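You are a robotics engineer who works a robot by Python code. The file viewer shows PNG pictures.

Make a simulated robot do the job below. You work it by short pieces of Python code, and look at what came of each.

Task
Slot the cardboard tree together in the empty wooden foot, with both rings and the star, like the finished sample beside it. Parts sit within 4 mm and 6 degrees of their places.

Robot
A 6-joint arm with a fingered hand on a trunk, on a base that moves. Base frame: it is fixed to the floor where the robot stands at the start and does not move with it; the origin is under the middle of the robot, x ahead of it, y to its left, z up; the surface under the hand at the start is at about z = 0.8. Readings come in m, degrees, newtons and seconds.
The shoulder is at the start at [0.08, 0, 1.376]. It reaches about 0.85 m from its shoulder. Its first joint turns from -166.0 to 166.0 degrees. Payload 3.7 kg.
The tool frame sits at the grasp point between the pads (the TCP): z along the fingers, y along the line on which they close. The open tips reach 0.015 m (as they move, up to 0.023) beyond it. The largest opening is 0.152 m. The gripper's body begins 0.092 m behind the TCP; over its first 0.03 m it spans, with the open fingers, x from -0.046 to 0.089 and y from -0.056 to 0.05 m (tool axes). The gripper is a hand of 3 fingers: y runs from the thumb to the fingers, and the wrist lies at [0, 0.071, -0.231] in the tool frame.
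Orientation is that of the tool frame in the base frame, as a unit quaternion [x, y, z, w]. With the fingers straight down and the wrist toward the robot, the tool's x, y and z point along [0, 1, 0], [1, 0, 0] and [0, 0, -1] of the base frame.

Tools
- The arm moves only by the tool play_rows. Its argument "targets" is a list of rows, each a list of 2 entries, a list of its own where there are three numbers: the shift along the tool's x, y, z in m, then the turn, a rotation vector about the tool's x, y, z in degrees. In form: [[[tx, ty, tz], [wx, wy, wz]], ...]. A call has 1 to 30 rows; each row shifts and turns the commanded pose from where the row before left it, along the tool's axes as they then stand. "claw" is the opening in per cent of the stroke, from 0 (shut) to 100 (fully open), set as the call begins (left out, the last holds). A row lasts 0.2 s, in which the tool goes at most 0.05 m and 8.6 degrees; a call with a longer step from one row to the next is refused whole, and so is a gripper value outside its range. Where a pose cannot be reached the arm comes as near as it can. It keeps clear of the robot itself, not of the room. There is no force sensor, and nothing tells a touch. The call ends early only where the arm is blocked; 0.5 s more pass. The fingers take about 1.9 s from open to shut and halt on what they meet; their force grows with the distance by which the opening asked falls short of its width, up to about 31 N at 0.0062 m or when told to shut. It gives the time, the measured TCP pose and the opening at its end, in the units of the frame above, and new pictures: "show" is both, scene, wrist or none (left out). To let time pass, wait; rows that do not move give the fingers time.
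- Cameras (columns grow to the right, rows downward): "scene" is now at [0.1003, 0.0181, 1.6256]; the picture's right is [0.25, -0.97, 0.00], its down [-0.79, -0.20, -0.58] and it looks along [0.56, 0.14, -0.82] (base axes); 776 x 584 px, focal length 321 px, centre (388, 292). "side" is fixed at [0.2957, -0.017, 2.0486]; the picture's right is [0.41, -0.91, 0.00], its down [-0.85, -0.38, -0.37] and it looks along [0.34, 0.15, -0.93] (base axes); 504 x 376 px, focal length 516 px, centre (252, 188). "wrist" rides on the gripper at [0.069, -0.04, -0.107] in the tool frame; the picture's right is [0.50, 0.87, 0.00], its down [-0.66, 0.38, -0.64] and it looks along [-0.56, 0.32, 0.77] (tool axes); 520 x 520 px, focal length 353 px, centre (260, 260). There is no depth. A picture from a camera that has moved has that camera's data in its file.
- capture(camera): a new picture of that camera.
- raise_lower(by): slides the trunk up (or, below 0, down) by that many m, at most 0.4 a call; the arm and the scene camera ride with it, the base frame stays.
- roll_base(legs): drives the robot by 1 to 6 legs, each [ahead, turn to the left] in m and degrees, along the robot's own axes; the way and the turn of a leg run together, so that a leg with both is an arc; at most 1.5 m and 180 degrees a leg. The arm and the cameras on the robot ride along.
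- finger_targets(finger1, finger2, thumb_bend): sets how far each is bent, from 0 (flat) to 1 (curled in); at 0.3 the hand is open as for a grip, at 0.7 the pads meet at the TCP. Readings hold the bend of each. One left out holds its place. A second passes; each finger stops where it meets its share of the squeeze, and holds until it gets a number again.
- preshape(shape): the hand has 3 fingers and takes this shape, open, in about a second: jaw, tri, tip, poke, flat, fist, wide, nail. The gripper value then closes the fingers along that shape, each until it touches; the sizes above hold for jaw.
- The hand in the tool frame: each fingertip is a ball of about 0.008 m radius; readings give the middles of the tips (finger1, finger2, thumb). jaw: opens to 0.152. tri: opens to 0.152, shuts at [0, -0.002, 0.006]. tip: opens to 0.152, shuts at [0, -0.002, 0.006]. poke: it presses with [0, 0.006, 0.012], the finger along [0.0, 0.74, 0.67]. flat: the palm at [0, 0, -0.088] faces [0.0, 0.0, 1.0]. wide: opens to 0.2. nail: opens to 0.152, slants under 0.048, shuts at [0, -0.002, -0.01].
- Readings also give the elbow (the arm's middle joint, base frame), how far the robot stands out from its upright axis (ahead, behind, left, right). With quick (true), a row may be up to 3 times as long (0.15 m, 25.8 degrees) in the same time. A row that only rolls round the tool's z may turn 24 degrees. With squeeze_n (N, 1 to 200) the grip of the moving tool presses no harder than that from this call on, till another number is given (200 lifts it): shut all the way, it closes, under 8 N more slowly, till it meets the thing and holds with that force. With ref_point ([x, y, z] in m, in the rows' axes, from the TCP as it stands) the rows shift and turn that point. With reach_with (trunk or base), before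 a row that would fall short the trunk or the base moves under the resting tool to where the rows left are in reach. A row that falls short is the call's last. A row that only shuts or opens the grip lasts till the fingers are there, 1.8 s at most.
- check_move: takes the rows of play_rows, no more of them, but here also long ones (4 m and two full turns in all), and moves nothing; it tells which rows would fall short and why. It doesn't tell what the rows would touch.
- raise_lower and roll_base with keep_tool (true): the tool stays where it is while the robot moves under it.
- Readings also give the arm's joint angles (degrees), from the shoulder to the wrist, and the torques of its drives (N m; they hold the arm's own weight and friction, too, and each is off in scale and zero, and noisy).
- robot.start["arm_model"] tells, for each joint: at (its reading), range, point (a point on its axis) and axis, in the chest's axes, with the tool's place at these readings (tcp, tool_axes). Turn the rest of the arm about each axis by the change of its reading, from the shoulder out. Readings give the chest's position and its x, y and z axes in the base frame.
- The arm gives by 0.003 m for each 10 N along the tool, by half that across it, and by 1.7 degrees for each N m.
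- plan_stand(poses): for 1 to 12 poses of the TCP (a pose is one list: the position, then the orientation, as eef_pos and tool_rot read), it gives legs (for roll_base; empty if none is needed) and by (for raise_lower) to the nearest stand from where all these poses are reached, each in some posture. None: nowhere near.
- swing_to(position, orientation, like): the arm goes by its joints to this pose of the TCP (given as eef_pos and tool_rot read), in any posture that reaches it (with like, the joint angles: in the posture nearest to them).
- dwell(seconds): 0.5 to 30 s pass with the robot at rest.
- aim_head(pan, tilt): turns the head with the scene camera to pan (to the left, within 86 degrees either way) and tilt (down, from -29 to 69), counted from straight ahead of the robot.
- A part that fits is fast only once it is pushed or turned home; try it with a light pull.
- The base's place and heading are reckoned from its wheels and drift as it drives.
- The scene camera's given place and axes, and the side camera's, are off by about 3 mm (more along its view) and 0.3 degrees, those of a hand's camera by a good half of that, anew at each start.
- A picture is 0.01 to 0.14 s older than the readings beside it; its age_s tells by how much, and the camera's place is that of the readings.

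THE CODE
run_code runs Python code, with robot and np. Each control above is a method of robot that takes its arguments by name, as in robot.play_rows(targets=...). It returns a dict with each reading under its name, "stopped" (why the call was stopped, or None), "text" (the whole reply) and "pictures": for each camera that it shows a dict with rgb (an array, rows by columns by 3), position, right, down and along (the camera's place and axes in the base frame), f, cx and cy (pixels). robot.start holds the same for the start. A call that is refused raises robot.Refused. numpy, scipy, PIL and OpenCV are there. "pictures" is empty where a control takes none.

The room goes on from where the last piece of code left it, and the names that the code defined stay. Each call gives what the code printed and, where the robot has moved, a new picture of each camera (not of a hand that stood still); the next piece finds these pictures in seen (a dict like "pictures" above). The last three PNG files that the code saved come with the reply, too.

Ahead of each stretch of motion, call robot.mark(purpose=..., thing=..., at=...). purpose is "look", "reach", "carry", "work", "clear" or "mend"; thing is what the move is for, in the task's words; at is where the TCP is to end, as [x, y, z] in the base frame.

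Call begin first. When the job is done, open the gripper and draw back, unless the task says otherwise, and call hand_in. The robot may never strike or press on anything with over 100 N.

Request:
begin()

```text
The code runs in /workdir/runs/start0.
t: 0.0
eef_pos: [0.5081, 0.3175, 1.0219]
tool_rot: [0.707, 0.707, -0.001, 0.001]
grip_width: 0.1519
shape: jaw
bend: [0.3, 0.3, 0.3]
fingertips: [[0.073, 0.0416, 0.0058], [-0.0726, 0.0421, 0.0059], [0.0, -0.0832, 0.006]]
joint angles: [-32.4, 77.3, 0.0, 2.3, 22.1, -113.3, 35.1]
joint torques: [-0.29, 14.96, -1.34, 3.73, 0.55, -0.54, -0.07]
elbow: [0.365, 0.1826, 1.3341]
trunk travel left (down, up): [-0.736, 0.104]
robot x, y, heading: [-0.0018, -0.0012, 0.2]
stands out: [0.641, 0.268, 0.413, 0.304]
chest position: [-0.0005, -0.0001, 1.3761]
chest axes: [[1.0, 0.0, 0.0], [0.0, 1.0, -0.0001], [0.0, 0.0001, 1.0]]
head pan, tilt: [14.2, 54.6]
at 0 s; pictures: scene, wrist, side
```

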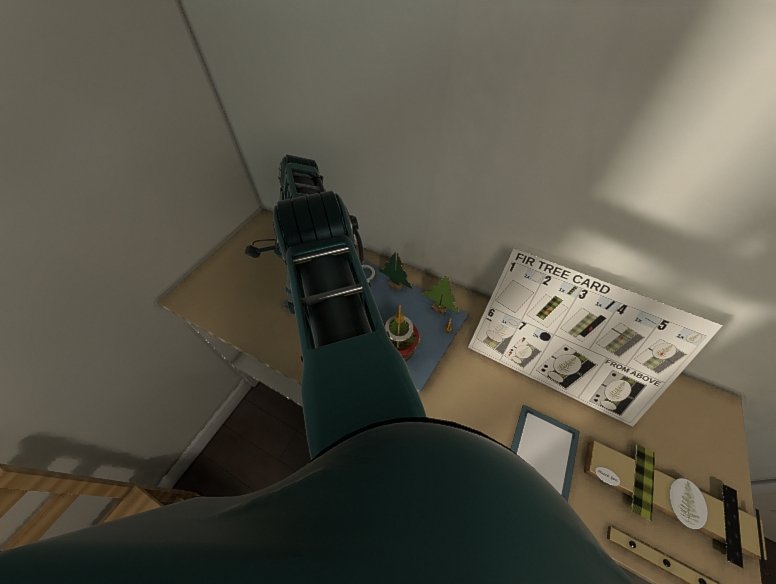

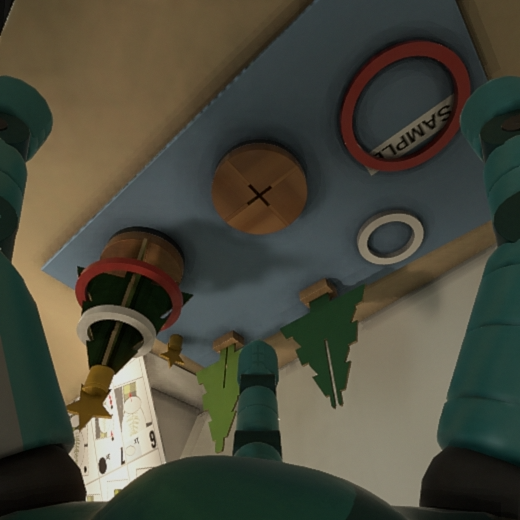

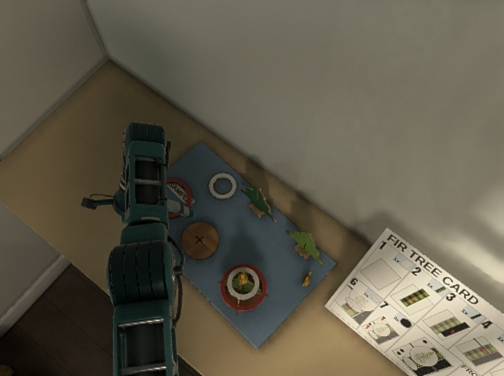

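```python
from PIL import Image
import cv2, json
S=robot.start
print(S.keys())
print(S['text'])
print(S['arm_model'])
for k,p in S['pictures'].items():
    print(k,{a:(b if a!='rgb' else b.shape) for a,b in p.items()})
def crop(p,box,sc,name,gain=1.0,gamma=1.0):
    im=p['rgb'] if isinstance(p,dict) else p
    x0,y0,x1,y1=box
    c=im[y0:y1,x0:x1].astype(np.float32)/255
    c=np.clip((c*gain)**gamma,0,1)
    c=cv2.resize(c,None,fx=sc,fy=sc,interpolation=cv2.INTER_CUBIC)
    Image.fromarray((np.clip(c,0,1)*255).astype(np.uint8)).save(name)
P=S['pictures']
crop(P['wrist'],(0,0,520,520),2.5,'w.png',1.5,0.8)
crop(P['scene'],(330,230,490,400),7,'s.png',1.5,0.8)
crop(P['side'],(150,120,360,360),5,'d.png',1.5,0.8)
```

```text
dict_keys(['stopped', 'text', 't', 'eef_pos', 'tool_rot', 'grip_width', 'shape', 'bend', 'fingertips', 'joint angles', 'joint torques', 'elbow', 'trunk travel left (down, up)', 'robot x, y, heading', 'stands out', 'chest position', 'chest axes', 'head pan, tilt', 'pictures', 'arm_model'])
t: 0.0
eef_pos: [0.5081, 0.3175, 1.0219]
tool_rot: [0.707, 0.707, -0.001, 0.001]
grip_width: 0.1519
shape: jaw
bend: [0.3, 0.3, 0.3]
fingertips: [[0.073, 0.0416, 0.0058], [-0.0726, 0.0421, 0.0059], [0.0, -0.0832, 0.006]]
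joint angles: [-32.4, 77.3, 0.0, 2.3, 22.1, -113.3, 35.1]
joint torques: [-0.29, 14.96, -1.34, 3.73, 0.55, -0.54, -0.07]
elbow: [0.365, 0.1826, 1.3341]
trunk travel left (down, up): [-0.736, 0.104]
robot x, y, heading: [-0.0018, -0.0012, 0.2]
stands out: [0.641, 0.268, 0.413, 0.304]
chest position: [-0.0005, -0.0001, 1.3761]
chest axes: [[1.0, 0.0, 0.0], [0.0, 1.0, -0.0001], [0.0, 0.0001, 1.0]]
head pan, tilt: [14.2, 54.6]
{'at': [-32.45, 77.29, 0.0, 2.29, 22.05, -113.28, 35.06], 'range': [[-164.0, 164.0], [-66.0, 124.0], [0.0, 0.0], [2.0, 147.0], [-164.0, 164.0], [-115.0, 55.0], [-172.0, 172.0]], 'point': [[0.0799, -0.0002, 0.0983], [0.0799, -0.0002, 0.0001], [0.1642, 0.0534, -0.0225], [0.3674, 0.1826, -0.0408], [0.4316, 0.2234, -0.0904], [0.5793, 0.3173, -0.1226], [0.5343, 0.3173, -0.1762]], 'axis': [[0.0, 0.0001, -1.0], [0.5365, -0.8439, -0.0001], [0.0, 0.0, 0.0], [0.5365, -0.8439, -0.0001], [0.83, 0.5277, -0.1808], [0.44, -0.8185, -0.3693], [-0.643, 0.0, -0.7659]], 'slides': [False, False, False, False, False, False, False], 'tcp': [0.5085, 0.3173, -0.3532], 'tool_axes': [[0.0, 1.0, 0.0], [1.0, 0.0, -0.0002], [-0.0002, 0.0, -1.0]]}
scene {'position': array([0.1003, 0.0181, 1.6256]), 'right': array([ 2.461e-01, -9.692e-01,  1.000e-04]), 'down': array([-0.7905, -0.2008, -0.5786]), 'along': array([ 0.5609,  0.1423, -0.8156]), 'f': 321.3, 'cx': 388.0, 'cy': 292.0, 'age_s': 0.043, 'rgb': (584, 776, 3)}
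wrist {'position': array([0.4693, 0.3872, 1.1285]), 'right': array([8.664e-01, 4.993e-01, 2.000e-04]), 'down': array([ 0.3816, -0.6624,  0.6447]), 'along': array([ 0.322 , -0.5585, -0.7645]), 'f': 353.0, 'cx': 260.0, 'cy': 260.0, 'age_s': 0.026, 'rgb': (520, 520, 3)}
side {'position': array([ 0.2957, -0.017 ,  2.0486]), 'right': array([ 0.4135, -0.9105,  0.    ]), 'down': array([-0.8454, -0.384 , -0.3712]), 'along': array([ 0.338 ,  0.1535, -0.9286]), 'f': 516.5, 'cx': 252.0, 'cy': 188.0, 'age_s': 0.018, 'rgb': (376, 504, 3)}
at 0 s; pictures: w.png, s.png, d.png
```

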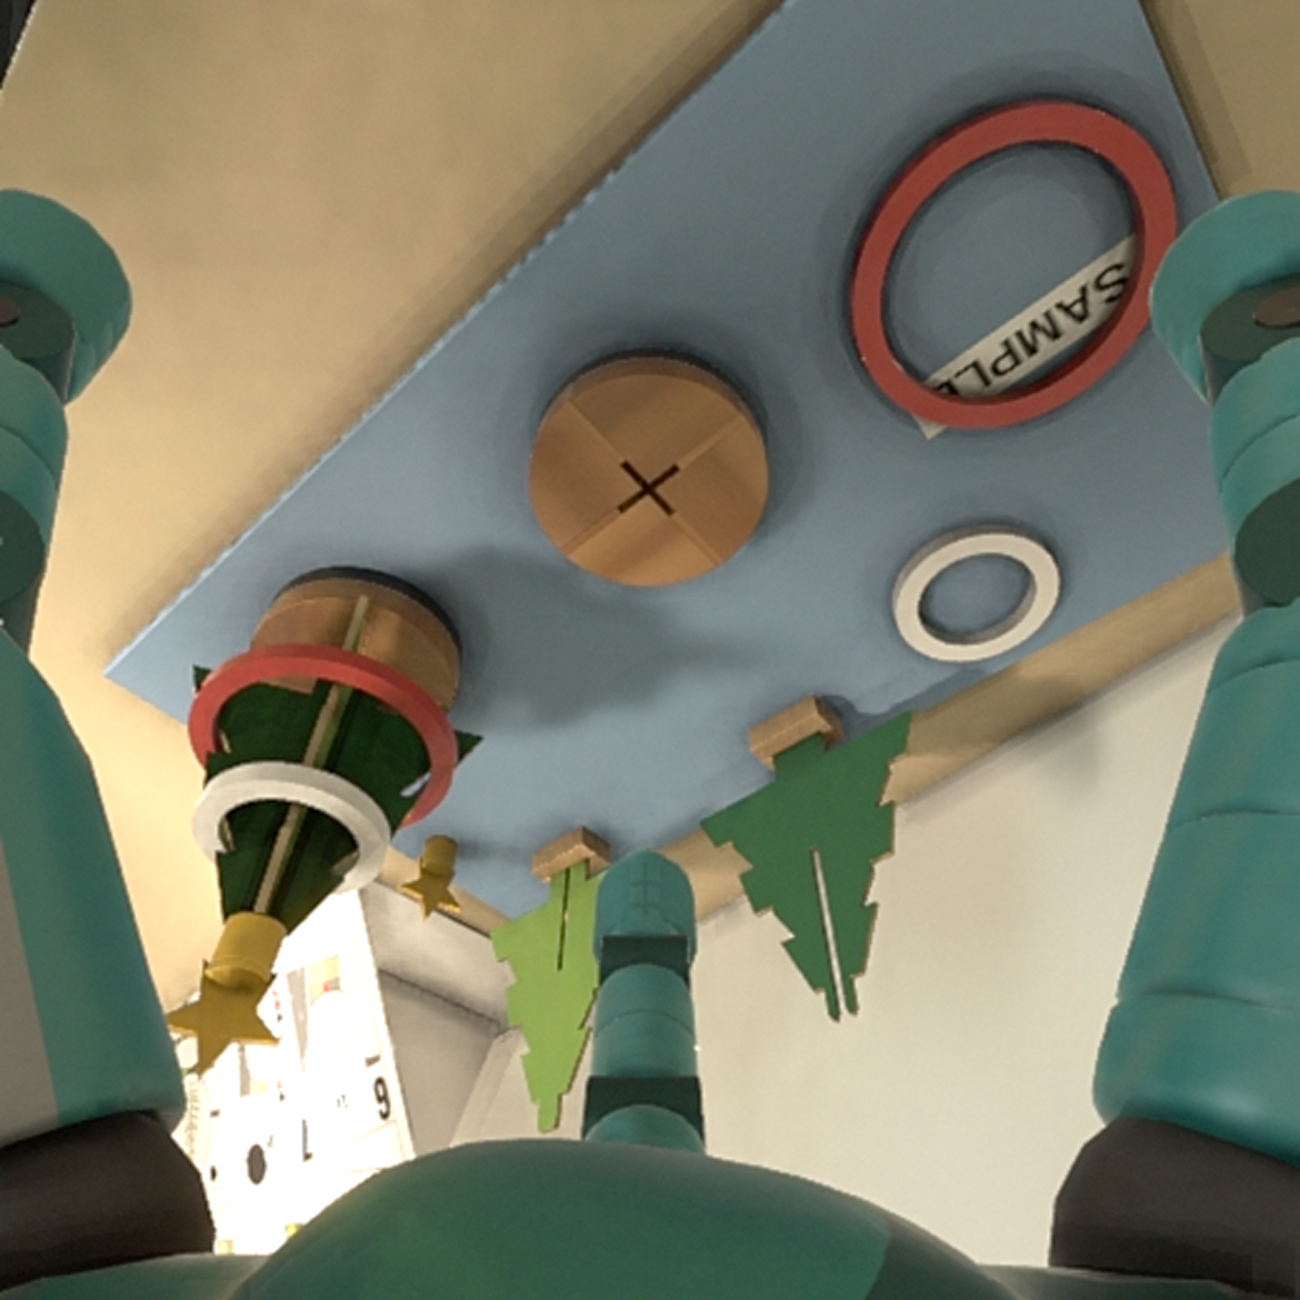

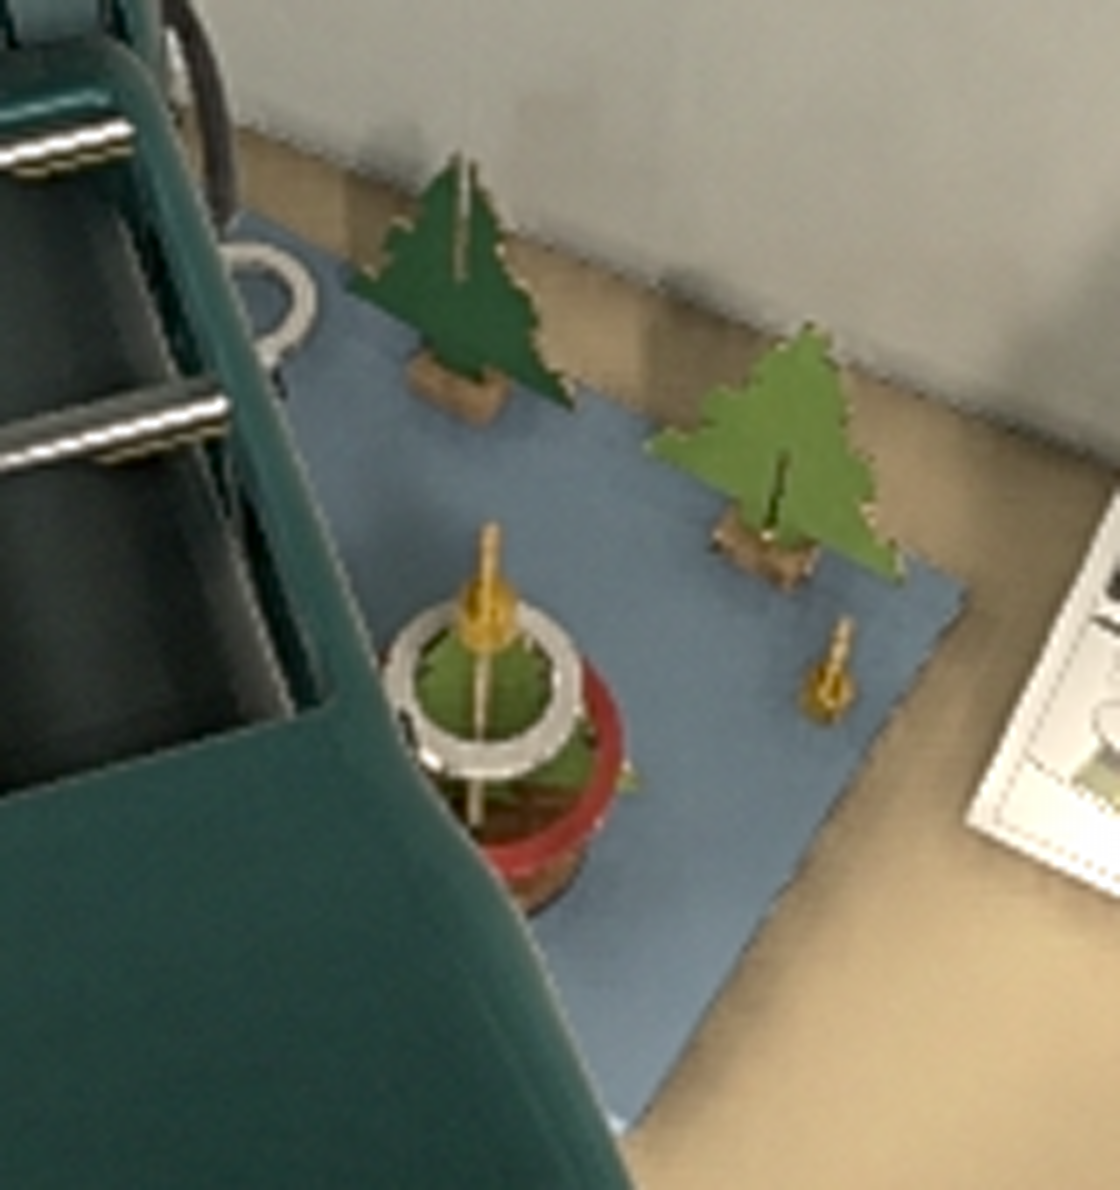

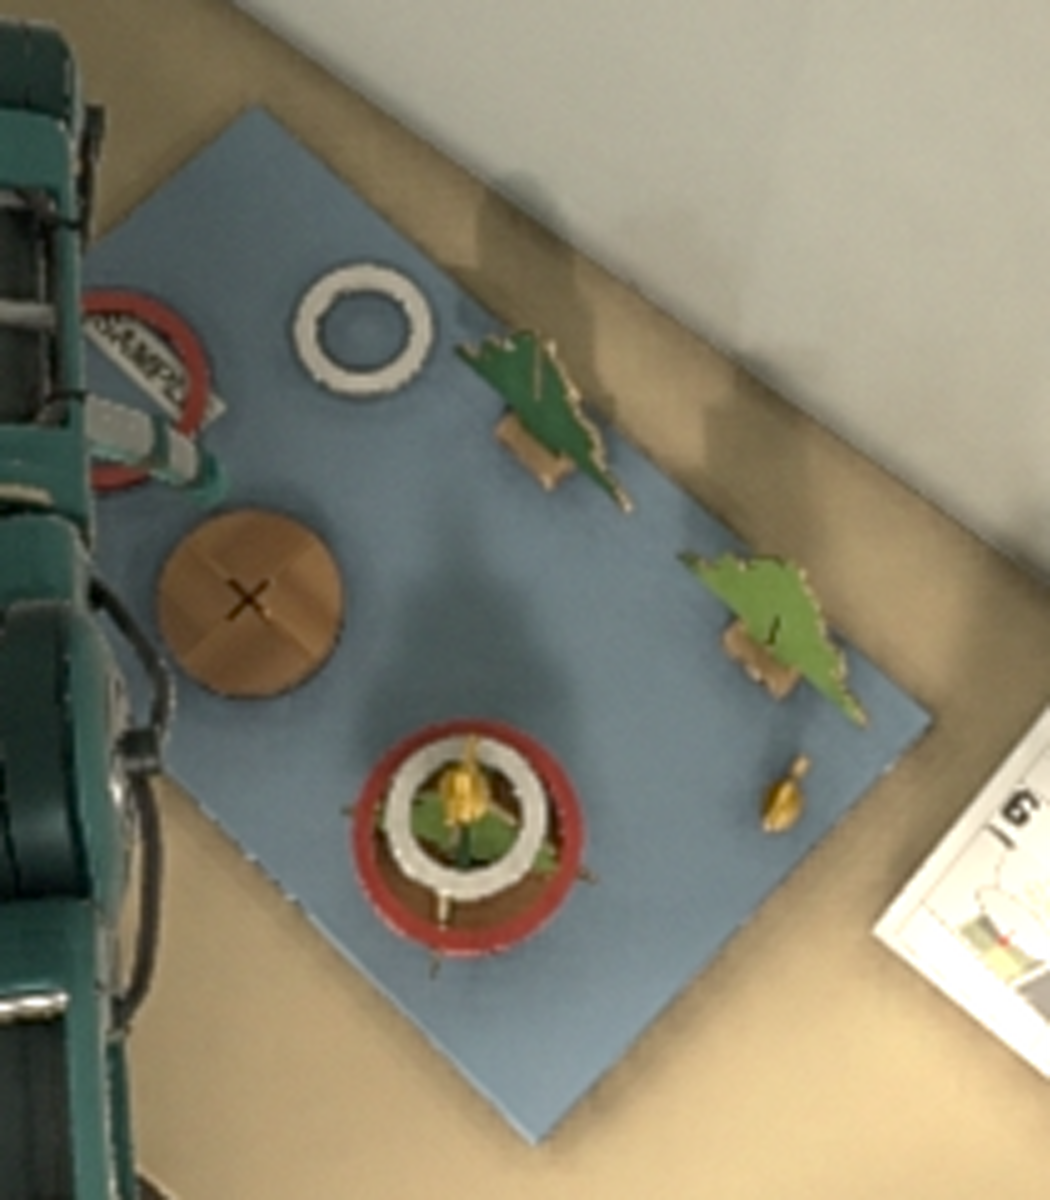

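```python
from scipy.spatial.transform import Rotation as Rot
from scipy.optimize import least_squares
np.set_printoptions(precision=4,suppress=True,linewidth=150)
def ray(p,u,v):
    d=np.array(p['along'])+np.array(p['right'])*(u-p['cx'])/p['f']+np.array(p['down'])*(v-p['cy'])/p['f']
    return np.array(p['position']),d/np.linalg.norm(d)
def onz(p,u,v,z):
    o,d=ray(p,u,v); return o+d*(z-o[2])/d[2]
def proj(p,X):
    X=np.asarray(X,float)-np.array(p['position'])
    z=X@np.array(p['along'])
    return np.stack([p['cx']+p['f']*(X@np.array(p['right']))/z,p['cy']+p['f']*(X@np.array(p['down']))/z],-1)
def tri(obs):
    A=np.zeros((3,3));b=np.zeros(3)
    for p,u,v in obs:
        o,d=ray(p,u,v);M=np.eye(3)-np.outer(d,d);A+=M;b+=M@o
    X=np.linalg.solve(A,b)
    return X,[np.round(proj(p,X)-[u,v],1) for p,u,v in obs]
def zoom(p,box,sc,name,gain=1.5,gamma=0.8,grid=10,pts=None,lines=None):
    im=p['rgb']
    x0,y0,x1,y1=box
    c=im[y0:y1,x0:x1].astype(np.float32)/255
    c=np.clip((c*gain)**gamma,0,1)
    c=cv2.resize(c,None,fx=sc,fy=sc,interpolation=cv2.INTER_CUBIC)
    c=np.ascontiguousarray((np.clip(c,0,1)*255).astype(np.uint8))
    # pixel coordinate convention: pixel i covers [i,i+1)
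    H,W=c.shape[:2]
    if grid:
        for x in range((x0//grid+1)*grid,x1,grid):
            X=int((x-x0)*sc); cv2.line(c,(X,0),(X,8),(255,255,0),1); cv2.putText(c,str(x),(X-12,20),cv2.FONT_HERSHEY_SIMPLEX,0.38,(255,255,0),1)
        for y in range((y0//grid+1)*grid,y1,grid):
            Y=int((y-y0)*sc); cv2.line(c,(0,Y),(8,Y),(255,255,0),1); cv2.putText(c,str(y),(10,Y+4),cv2.FONT_HERSHEY_SIMPLEX,0.38,(255,255,0),1)
    if pts is not None:
        for q in pts:
            u,v=(proj(p,q) if len(q)==3 else q)
            cv2.circle(c,(int(round((u-x0)*sc)),int(round((v-y0)*sc))),2,(255,0,255),-1)
    if lines is not None:
        for L in lines:
            uv=(proj(p,np.array(L))-[x0,y0])*sc
            cv2.polylines(c,[np.round(uv*16).astype(np.int32)],False,(255,0,255),1,cv2.LINE_AA,4)
    Image.fromarray(c).save(name)
zoom(P['wrist'],(180,260,380,460),6,'w.png')
zoom(P['wrist'],(50,210,220,440),6,'w2.png')
zoom(P['wrist'],(200,130,320,250),10,'w3.png')
```

```text
at 0 s; pictures: w.png, w2.png, w3.png
```

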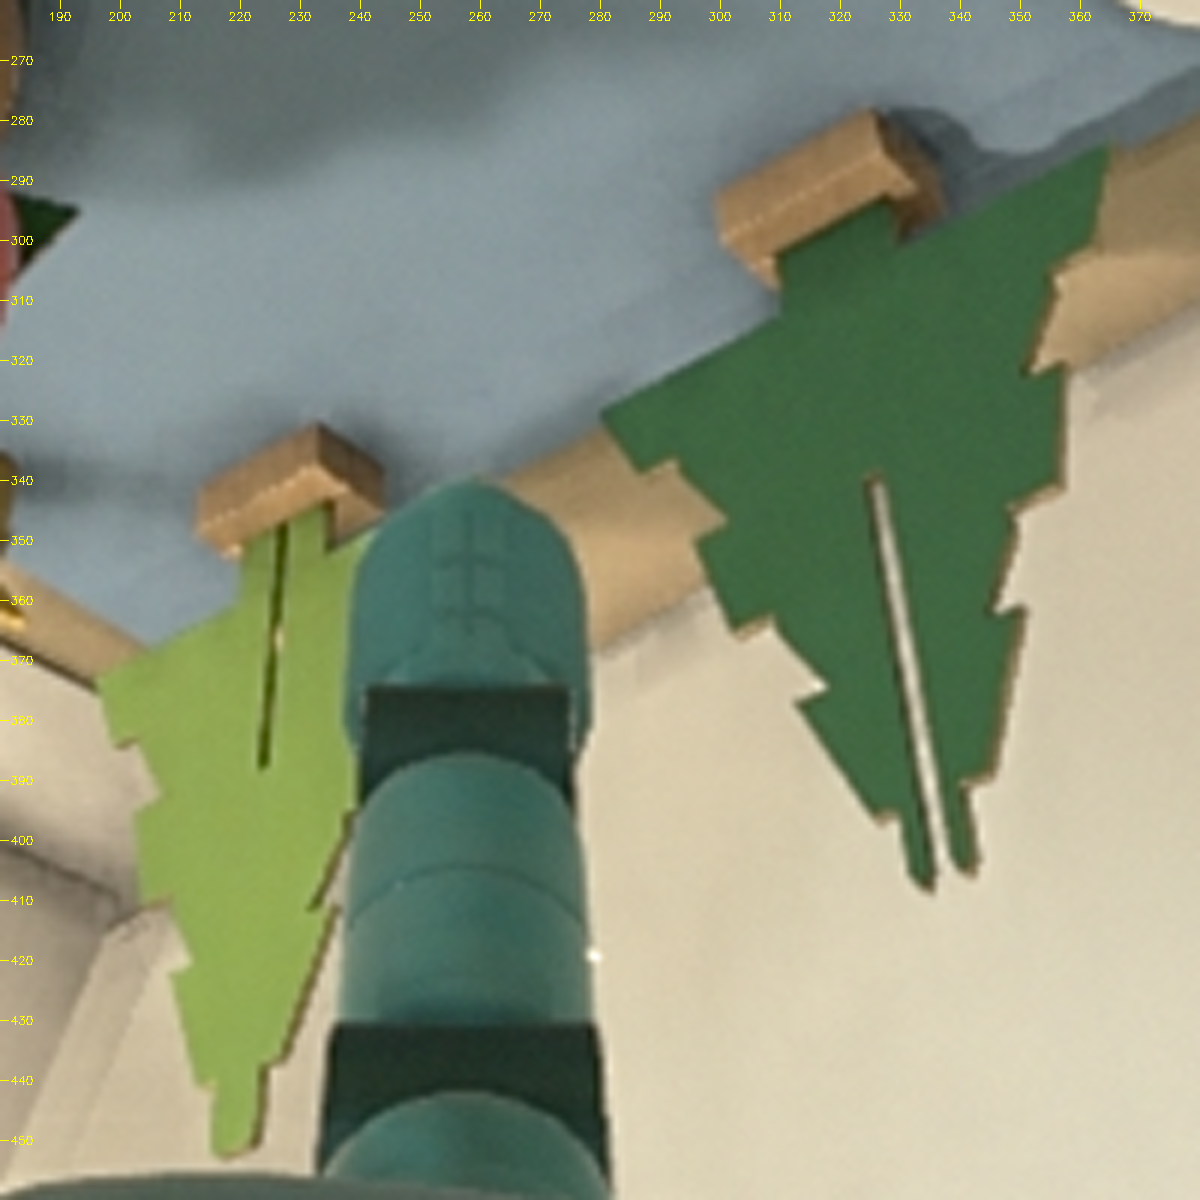

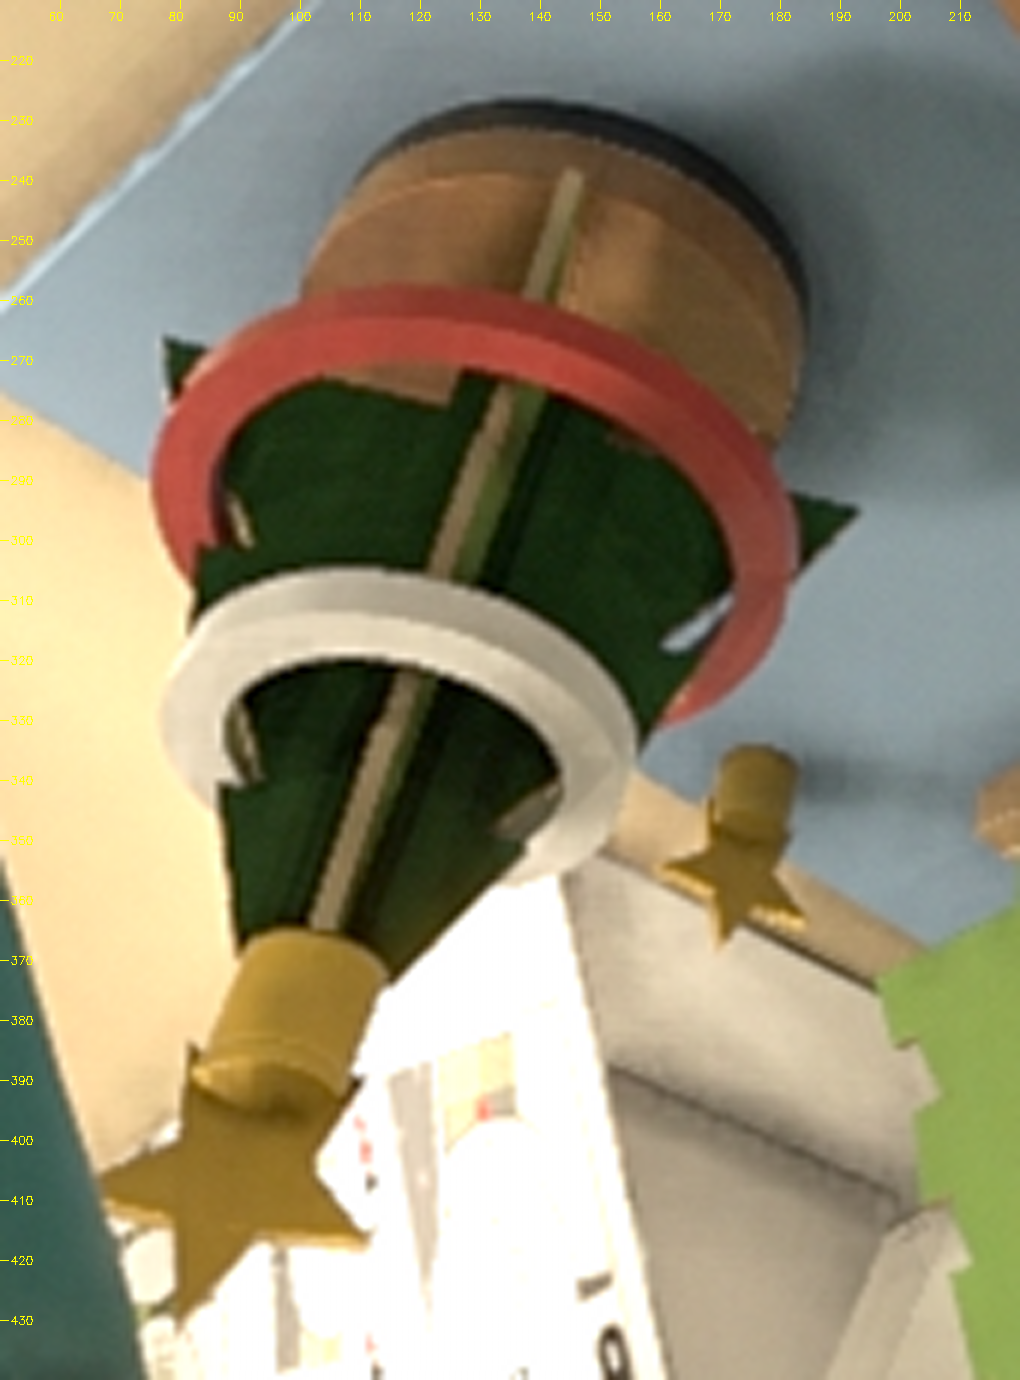

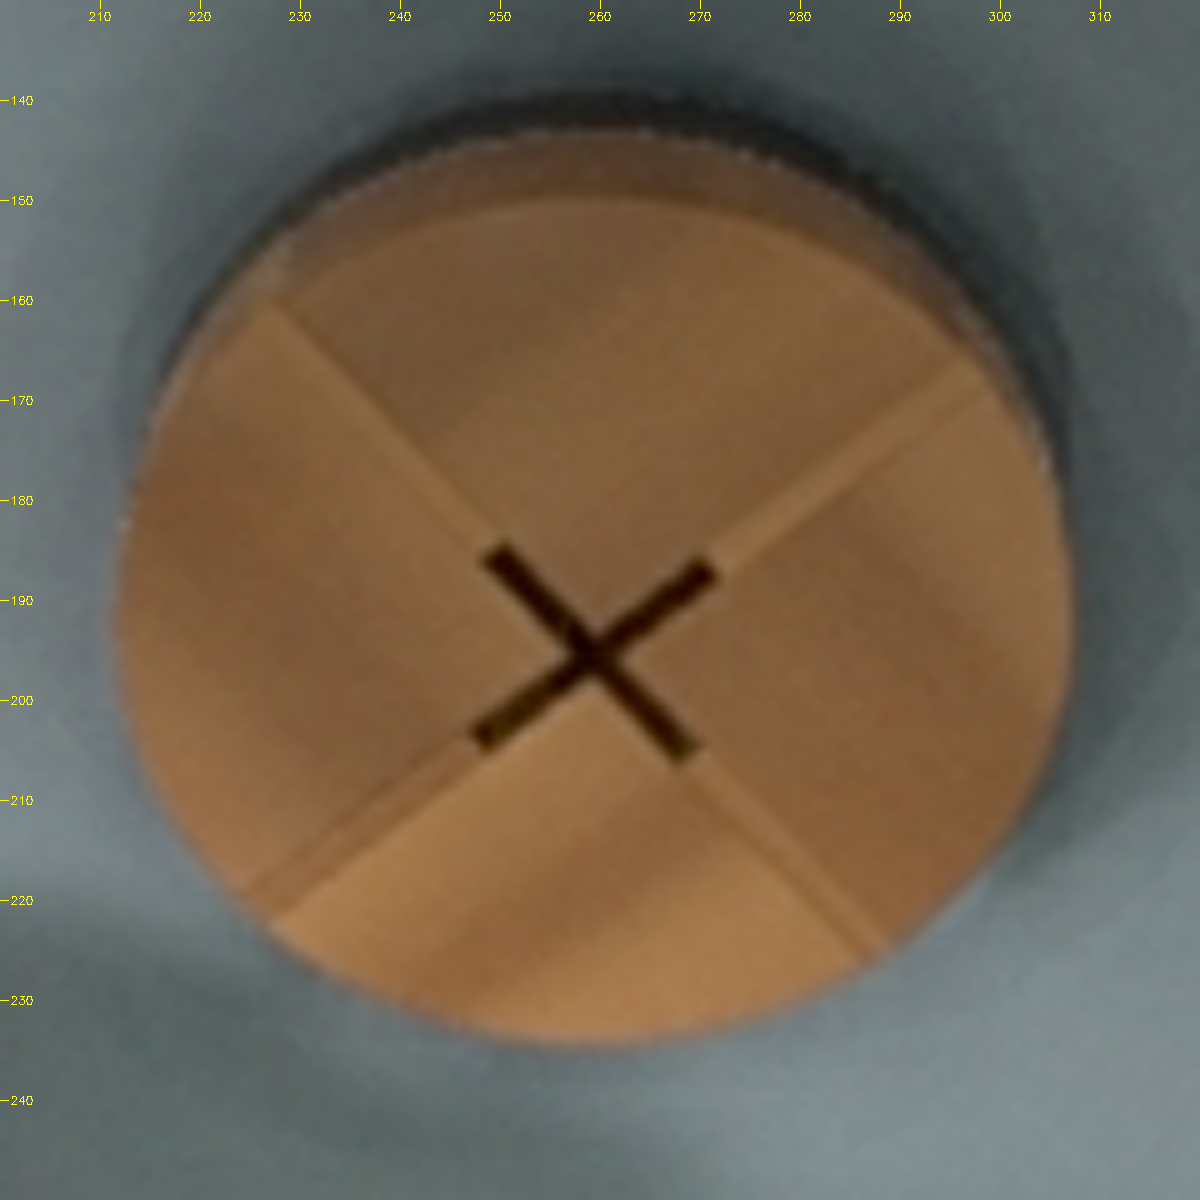

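```python
zoom(P['side'],(230,170,340,300),9,'d.png')
zoom(P['side'],(160,160,280,320),8,'d2.png')
zoom(P['scene'],(360,240,475,365),9,'s.png')
```

```text
at 0 s; pictures: d.png, d2.png, s.png
```

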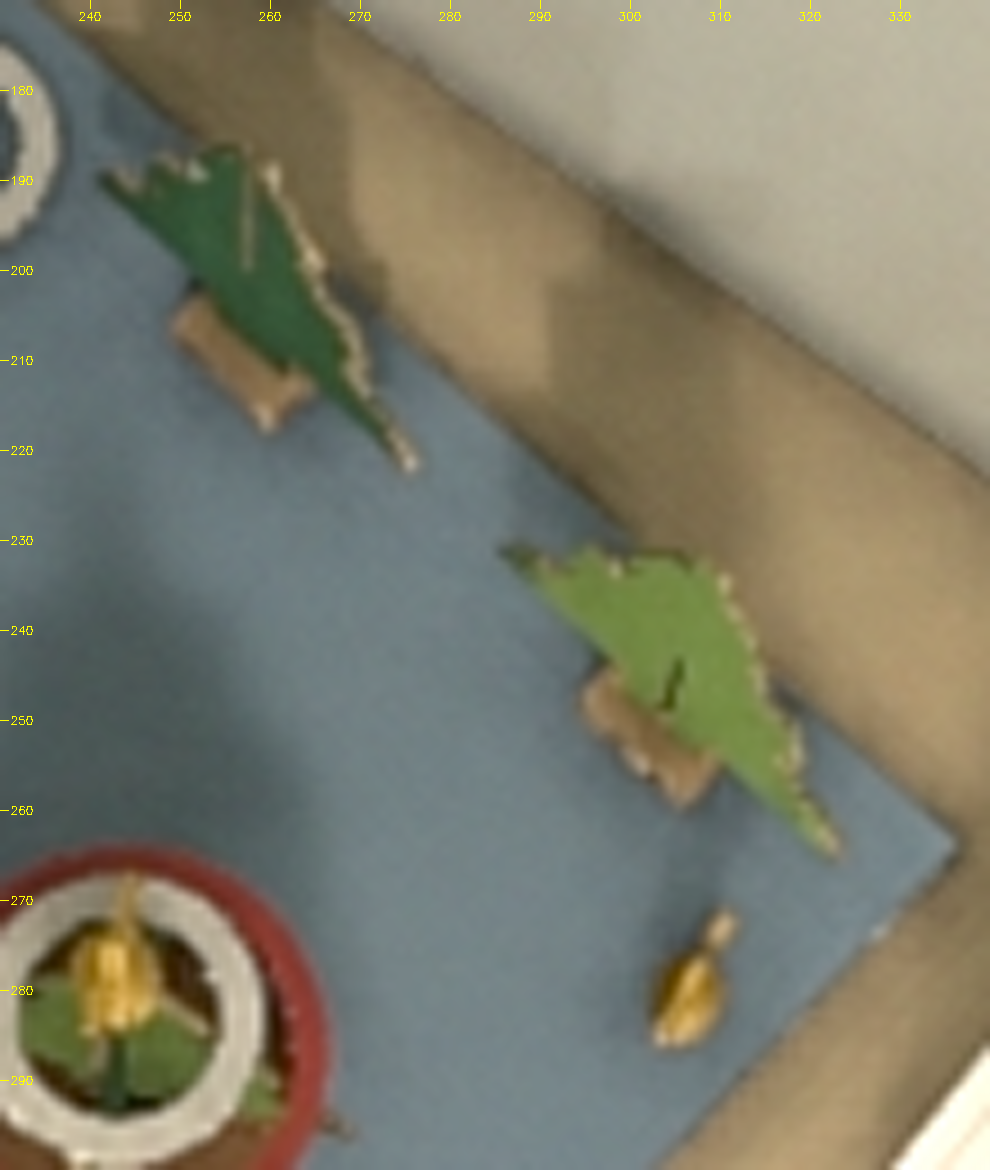

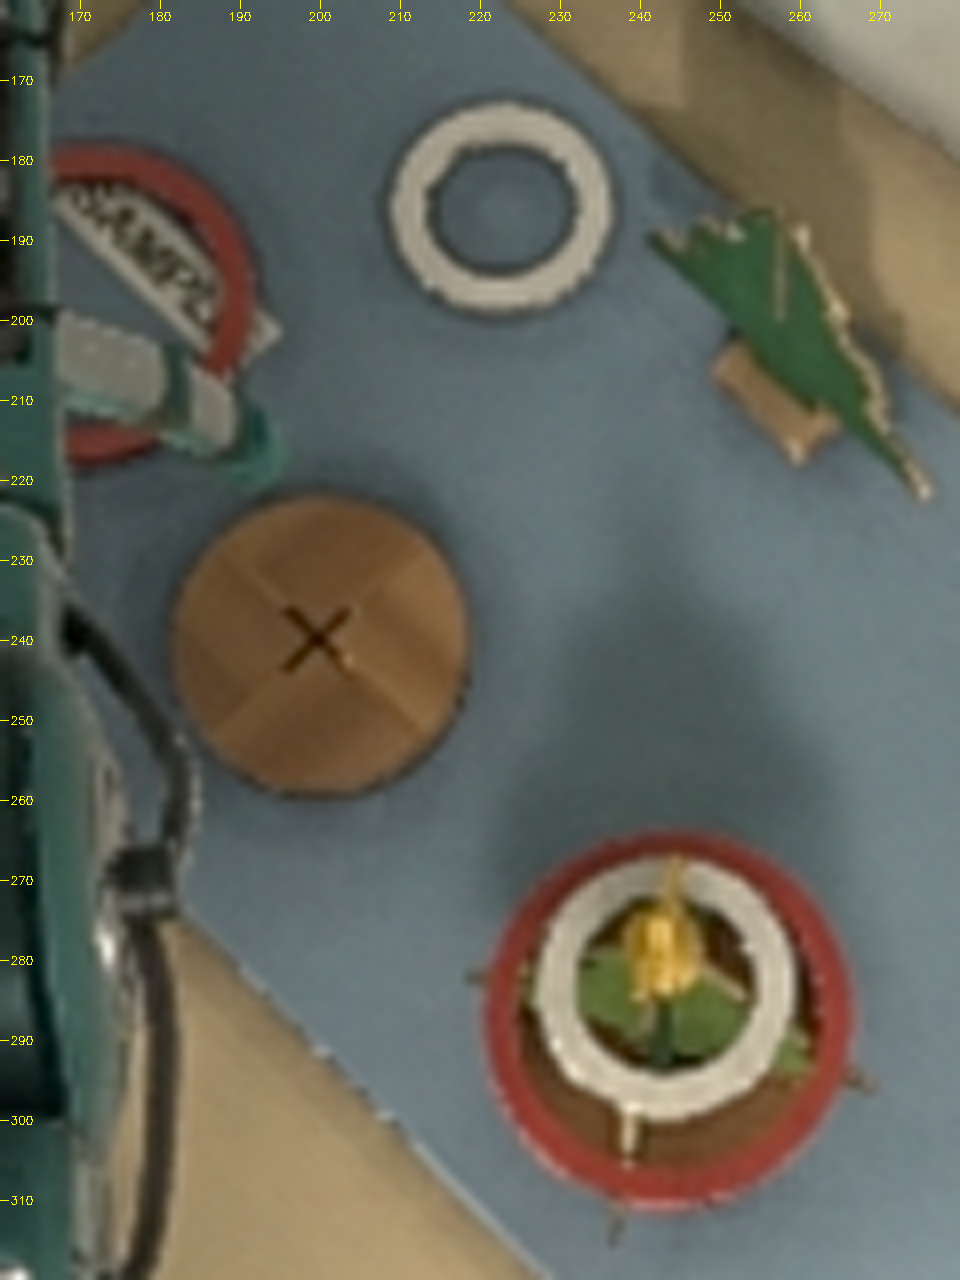

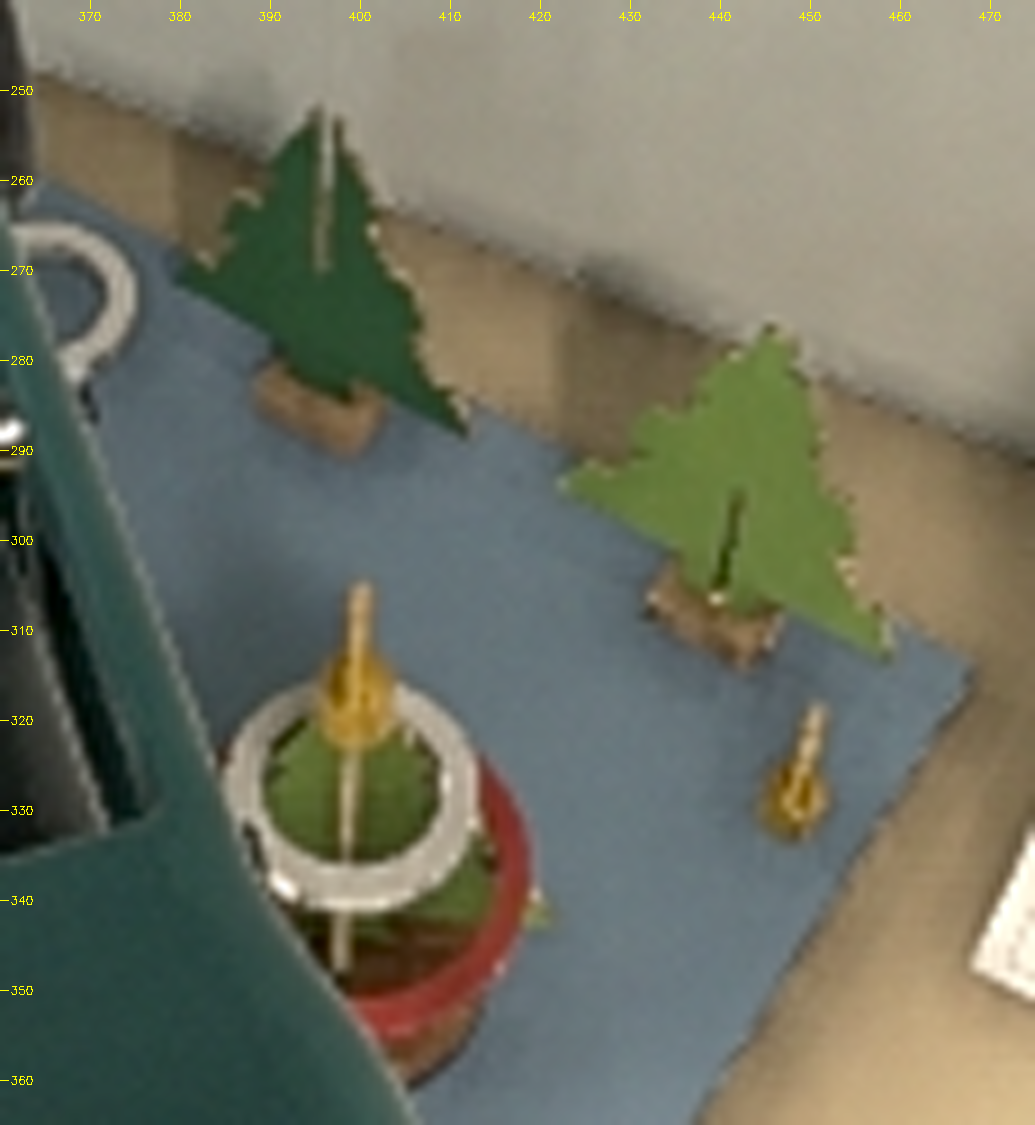

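```python
W0,D0,C0=P['wrist'],P['side'],P['scene']
T={}
T['dkL']=[(W0,365,284.5),(D0,240.9,189.8),(C0,379.4,270.9)]
T['dkR']=[(W0,280,328.7),(D0,276.1,222.2),(C0,412,288.6)]
T['dkSlot']=[(W0,325.8,339.7),(D0,257.4,200),(C0,395.7,270)]
T['dkTop']=[(W0,338.5,407.3),(C0,396.6,252.3)]
T['ltR']=[(W0,196,373),(D0,323.3,265.2),(C0,459,313.2)]
T['ltL']=[(D0,285.6,231.3),(C0,422,293.8)]
T['ltSlot']=[(W0,224,388),(D0,305.6,243.3),(C0,442.2,294.5)]
T['ltTop']=[(W0,219.5,452.3),(C0,447,276.6)]
T['foot']=[(W0,259.4,195.6),(D0,199.6,239.8)]
T['white']=[(W0,391.5,238.5),(D0,222.8,185.8)]
T['starTop']=[(W0,170.2,368),(C0,449.7,323),(D0,307.8,277.5)]
T['starBase']=[(W0,176.5,338),(C0,448,330),(D0,306.5,281.5)]
T['sampTop']=[(W0,80.5,430),(C0,400,309),(D0,243,277)]
T['matcornerR']=[(D0,336.5,264),(C0,468.3,314.5)]
T['matcornerN']=[(W0,42,269.5),(D0,257.3,348.8),(C0,419,392)]
for k,v in T.items(): print(k,*tri(v))
```

```text
dkL [0.7174 0.2037 0.8365] [array([ 2.3, -0.1]), array([0.6, 1.6]), array([-0.3, -0.6])]
dkR [0.6739 0.0892 0.8386] [array([2.1, 0.2]), array([0.2, 1.9]), array([-0.2, -0.7])]
dkSlot [0.6937 0.1471 0.8861] [array([ 1.3, -0.1]), array([0.9, 1.4]), array([-0.7, -0.6])]
dkTop [0.6947 0.1443 0.9618] [array([-0.7, -0.6]), array([ 0. , -0.3])]
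ltR [ 0.6206 -0.0572  0.8403] [array([2. , 0.5]), array([0.7, 2.6]), array([-1. , -0.9])]
ltL [0.6705 0.059  0.8245] [array([1.1, 0.6]), array([-1. , -0.3])]
ltSlot [0.6405 0.0006 0.8864] [array([ 1.4, -0.1]), array([0.9, 2.1]), array([-0.9, -1. ])]
ltTop [ 0.6417 -0.0038  0.9631] [array([0., 0.]), array([-0.,  0.])]
foot [0.5564 0.2424 0.8375] [array([3.9, 2.1]), array([-0.6,  1.6])]
white [0.7179 0.2571 0.811 ] [array([2.7, 0.4]), array([0.2, 1.1])]
starTop [ 0.5741 -0.0346  0.8575] [array([ 1. , -0.8]), array([-0.8, -1.8]), array([0.8, 2.6])]
starBase [ 0.576  -0.036   0.8088] [array([2. , 0.8]), array([-1.2, -0.7]), array([0.8, 2.3])]
sampTop [0.4874 0.0894 1.0085] [array([ 1.5, -0.4]), array([-0.5, -0.8]), array([0.3, 1.4])]
matcornerR [ 0.6546 -0.0883  0.7904] [array([1.7, 1.2]), array([-1.6, -0.6])]
matcornerN [0.3837 0.0092 0.8077] [array([ 1.5, -0.6]), array([0.2, 3. ]), array([-0.5, -2.2])]
at 0 s; pictures: none, as the robot has not moved
```

```python
for nm,p,uv in [('corner',D0,(107,58)),('wall1',D0,(230+80/9,170)),('wall2',D0,(340,170+480/9)),('wallS',C0,(362,248)),('wallS2',C0,(475,291.5)),('wallS3',C0,(742,396)),('cornerS',C0,(262,208)),('tabL',C0,(158,302)),('tabfront',C0,(300,402)),('wallW',W0,(494,246)),('wallW2',W0,(358,323)),('wallW3',W0,(195,374)),('wallW4',W0,(146,350))]:
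    print(nm,onz(p,*uv,0.8))
for z in (0.82,0.825,0.83,0.835):
    a=[onz(W0,u,v,z) for u,v in [(249.3,184.8),(269.0,205.7),(271.0,186.6),(247.8,204.3),(259.4,195.6),(211.3,192),(307.3,192)]]
    d1=a[1]-a[0];d2=a[2]-a[3]
    print(z,a[4],np.degrees(np.arctan2(d1[1],d1[0])),np.linalg.norm(d1),np.degrees(np.arctan2(d2[1],d2[0])),np.linalg.norm(d2),np.linalg.norm(a[6]-a[5]), onz(D0,199.6,239.8,z), np.linalg.norm(onz(D0,181.3,241,z)-onz(D0,218.6,241,z)))
AM=S['arm_model']
at=np.array(AM['at']);pts_=np.array(AM['point']);axs=np.array(AM['axis']);rng=np.array(AM['range'])
R0=np.array(AM['tool_axes']).T; p0=np.array(AM['tcp'])
chest=np.array(S['chest position'])
J=[0,1,3,4,5,6]
def fk(q,ch=None,full=False):
    ch=chest if ch is None else ch
    R=np.eye(3);t=np.zeros(3);jp=[]
    for i in range(7):
        jp.append(R@pts_[i]+t+ch)
        if i==2: continue
        Ri=Rot.from_rotvec(axs[i]/np.linalg.norm(axs[i])*np.radians(q[i]-at[i])).as_matrix()
        t=t+R@(pts_[i]-Ri@pts_[i]);R=R@Ri
    if full: return R@p0+t+ch,R@R0,np.array(jp)
    return R@p0+t+ch,R@R0
def ik(p,R,q0,ch=None,lim=True):
    def f(x):
        q=np.zeros(7);q[J]=x
        pp,RR=fk(q,ch)
        return np.r_[(pp-p)*1000,Rot.from_matrix(RR@R.T).as_rotvec()*200]
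    x0=np.clip(np.array(q0,float)[J],rng[J,0]+1e-3,rng[J,1]-1e-3)
    r=least_squares(f,x0,bounds=(rng[J,0],rng[J,1]) if lim else (-np.inf,np.inf))
    q=np.zeros(7);q[J]=r.x
    return q,np.linalg.norm(r.fun)
def Rdown(az):
    # fingers straight down, tool y at azimuth az (deg)
    a=np.radians(az);y=np.array([np.cos(a),np.sin(a),0]);z=np.array([0,0,-1.]);return np.c_[np.cross(y,z),y,z]
print(fk(at))
for az in [0,-20,20,60,90,120,160,180,200,250,290]:
    for p in [(0.695,0.147,0.93),(0.556,0.242,0.95)]:
        q=at.copy()
        best=None
        for q0 in [at,[-20,70,0,40,0,-30,170],[-20,70,0,40,0,-30,-170],[-20,70,0,40,-40,-60,-90],[-20,70,0,40,40,-60,90]]:
            q,e=ik(np.array(p),Rdown(az),q0)
            if best is None or e<best[1]-0.01: best=(q,e)
        print(az,p,np.round(best[0]),round(best[1],1))
```

```text
corner [0.9456 0.7391 0.8   ]
wall1 [0.7825 0.2421 0.8   ]
wall2 [ 0.7546 -0.0535  0.8   ]
wallS [0.8282 0.2964 0.8   ]
wallS2 [ 0.7375 -0.1033  0.8   ]
wallS3 [ 0.5747 -0.7974  0.8   ]
cornerS [0.9342 0.7325 0.8   ]
tabL [0.4569 0.8399 0.8   ]
tabfront [0.2818 0.2942 0.8   ]
wallW [0.8357 0.3035 0.8   ]
wallW2 [0.7883 0.115  0.8   ]
wallW3 [ 0.638  -0.1232  0.8   ]
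wallW4 [ 0.5456 -0.0992  0.8   ]
0.82 [0.557  0.2338 0.82  ] -20.34035518250102 0.030485332492950174 70.7730383489099 0.030400845648441654 0.09440376639775828 [0.5644 0.2468 0.82  ] 0.0917825378943987
0.825 [0.5556 0.2363 0.825 ] -20.340355182501014 0.029991242825317285 70.77303834890999 0.02990812529757548 0.09287372156149 [0.5633 0.2457 0.825 ] 0.09140901299657023
0.83 [0.5542 0.2388 0.83  ] -20.340355182500954 0.02949715315768439 70.77303834891008 0.029415404946709307 0.0913436767252216 [0.5623 0.2446 0.83  ] 0.09103548809874182
0.835 [0.5528 0.2413 0.835 ] -20.340355182500947 0.029003063490051502 70.77303834890999 0.02892268459584319 0.0898136318889532 [0.5612 0.2436 0.835 ] 0.0906619632009134
(array([0.508 , 0.3172, 1.0229]), array([[ 0.    ,  1.    , -0.0002],
       [ 1.    ,  0.    ,  0.    ],
       [ 0.    , -0.0002, -1.    ]]))
0 (0.695, 0.147, 0.93) [ -12.   66.    0.   13.    8. -101.   12.] 82.0
0 (0.556, 0.242, 0.95) [ -24.   66.    0.   13.   17. -113.   26.] 14.4
-20 (0.695, 0.147, 0.93) [-10.  66.   0.  13.  20. -98.  29.] 76.8
-20 (0.556, 0.242, 0.95) [ -22.   66.    0.   13.   27. -108.   43.] 6.3
20 (0.695, 0.147, 0.93) [ -14.   66.    0.   13.   -4. -102.   -6.] 82.8
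20 (0.556, 0.242, 0.95) [ -26.   66.    0.   13.    4. -115.    7.] 18.3
60 (0.695, 0.147, 0.93) [-18.  65.   0.  13. -26. -94. -40.] 71.1
60 (0.556, 0.242, 0.95) [ -31.   66.    0.   13.  -20. -111.  -31.] 12.3
90 (0.695, 0.147, 0.93) [-19.  65.   0.  13. -37. -82. -64.] 53.0
90 (0.556, 0.242, 0.95) [ -33.   59.    0.   27.  -34. -108.  -61.] 0.0
120 (0.695, 0.147, 0.93) [-19.  64.   0.  13. -42. -68. -87.] 31.1
120 (0.556, 0.242, 0.95) [ -35.   47.    0.   54.  -41. -101.  -93.] 0.0
160 (0.695, 0.147, 0.93) [ -17.   63.    0.   13.  -32.  -47. -127.] 5.0
160 (0.556, 0.242, 0.95) [ -33.   37.    0.   74.  -31.  -84. -131.] 0.0
180 (0.695, 0.147, 0.93) [ -15.   58.    0.   25.  -14.  -45. -159.] 0.0
180 (0.556, 0.242, 0.95) [ -31.   34.    0.   79.  -20.  -78. -151.] 0.0
200 (0.695, 0.147, 0.93) [-13.  57.   0.  28.   7. -45. 170.] 0.0
200 (0.556, 0.242, 0.95) [ -28.   32.    0.   82.   -6.  -74. -172.] 1.2
250 (0.695, 0.147, 0.93) [ -8.  64.   0.  13.  41. -59. 102.] 18.9
250 (0.556, 0.242, 0.95) [-21.  36.   0.  75.  29. -83. 135.] 0.0
290 (0.695, 0.147, 0.93) [ -8.  64.   0.  13.  39. -79.  69.] 48.1
290 (0.556, 0.242, 0.95) [-19.  45.   0.  57.  41. -99.  97.] 0.0
at 0 s; pictures: none, as the robot has not moved
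```

```python
def rectify(p,O,ex,ey,xr,yr,res,name=None,gain=1.5,gamma=0.8,grid=0.01,lines=None):
    xs=np.arange(xr[0],xr[1],res)+res/2;ys=np.arange(yr[1],yr[0],-res)-res/2
    XX,YY=np.meshgrid(xs,ys)
    X=np.array(O)+XX[...,None]*np.array(ex)+YY[...,None]*np.array(ey)
    uv=proj(p,X)-0.5
    im=cv2.remap(p['rgb'].astype(np.float32)/255,uv[...,0].astype(np.float32),uv[...,1].astype(np.float32),cv2.INTER_CUBIC)
    c=np.ascontiguousarray((np.clip(np.clip(im*gain,0,1)**gamma,0,1)*255).astype(np.uint8))
    if grid:
        for x in np.arange(np.ceil(xr[0]/grid)*grid,xr[1],grid):
            X_=int(round((x-xr[0])/res));cv2.line(c,(X_,0),(X_,8),(255,255,0),1);cv2.putText(c,str(int(round(x*1000))),(X_-10,20),cv2.FONT_HERSHEY_SIMPLEX,0.38,(255,255,0),1)
        for y in np.arange(np.ceil(yr[0]/grid)*grid,yr[1],grid):
            Y_=int(round((yr[1]-y)/res));cv2.line(c,(0,Y_),(8,Y_),(255,255,0),1);cv2.putText(c,str(int(round(y*1000))),(10,Y_+4),cv2.FONT_HERSHEY_SIMPLEX,0.38,(255,255,0),1)
    if lines is not None:
        for L in lines:
            L=np.array(L);q=np.c_[(L[:,0]-xr[0])/res-0.5,(yr[1]-L[:,1])/res-0.5]
            cv2.polylines(c,[np.round(q*16).astype(np.int32)],False,(255,0,255),1,cv2.LINE_AA,4)
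    if name: Image.fromarray(c).save(name)
    return c
def hdir(az): a=np.radians(az);return np.array([np.cos(a),np.sin(a),0])
EZ=np.array([0,0,1.])
rectify(W0,[0.6935,0.147,0.8],hdir(70),EZ,(-0.075,0.075),(-0.005,0.175),0.00016,'a.png');
rectify(W0,[0.640,0.0,0.8],hdir(70),EZ,(-0.075,0.075),(-0.005,0.175),0.00016,'b.png');
a=tri([(W0,193,295),(D0,244,266)]);print(a)
print(tri([(W0,77.5,266.3),(D0,236.8,314.8)]))
print(tri([(W0,145.5,238.5),(D0,218.8,282.3)]))
print(tri([(W0,66,408),(D0,239.5,285)]),tri([(W0,112,417),(D0,244.6,267)]))
print(tri([(W0,160,355.5),(D0,303.5,285.8)]),tri([(W0,184.5,364),(D0,310.8,271.5)]))
```

```text
(array([0.5423, 0.1151, 0.8631]), [array([-0.9, -0.5]), array([ 0.2, -0.4])])
(array([0.43  , 0.0846, 0.8547]), [array([3.8, 2.3]), array([-1.1,  1.5])])
(array([0.4797, 0.1537, 0.8538]), [array([3.9, 2.5]), array([-1. ,  1.6])])
(array([0.4724, 0.092 , 0.9974]), [array([1.9, 0.8]), array([-0.3,  0.7])]) (array([0.5079, 0.0977, 0.999 ]), [array([4.4, 2. ]), array([-0.7,  1.7])])
(array([ 0.5566, -0.0291,  0.8494]), [array([1.5, 0.7]), array([-0.3,  0.9])]) (array([ 0.5939, -0.0322,  0.8489]), [array([2.1, 1. ]), array([-0.4,  1.3])])
at 0 s; pictures: a.png, b.png
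```

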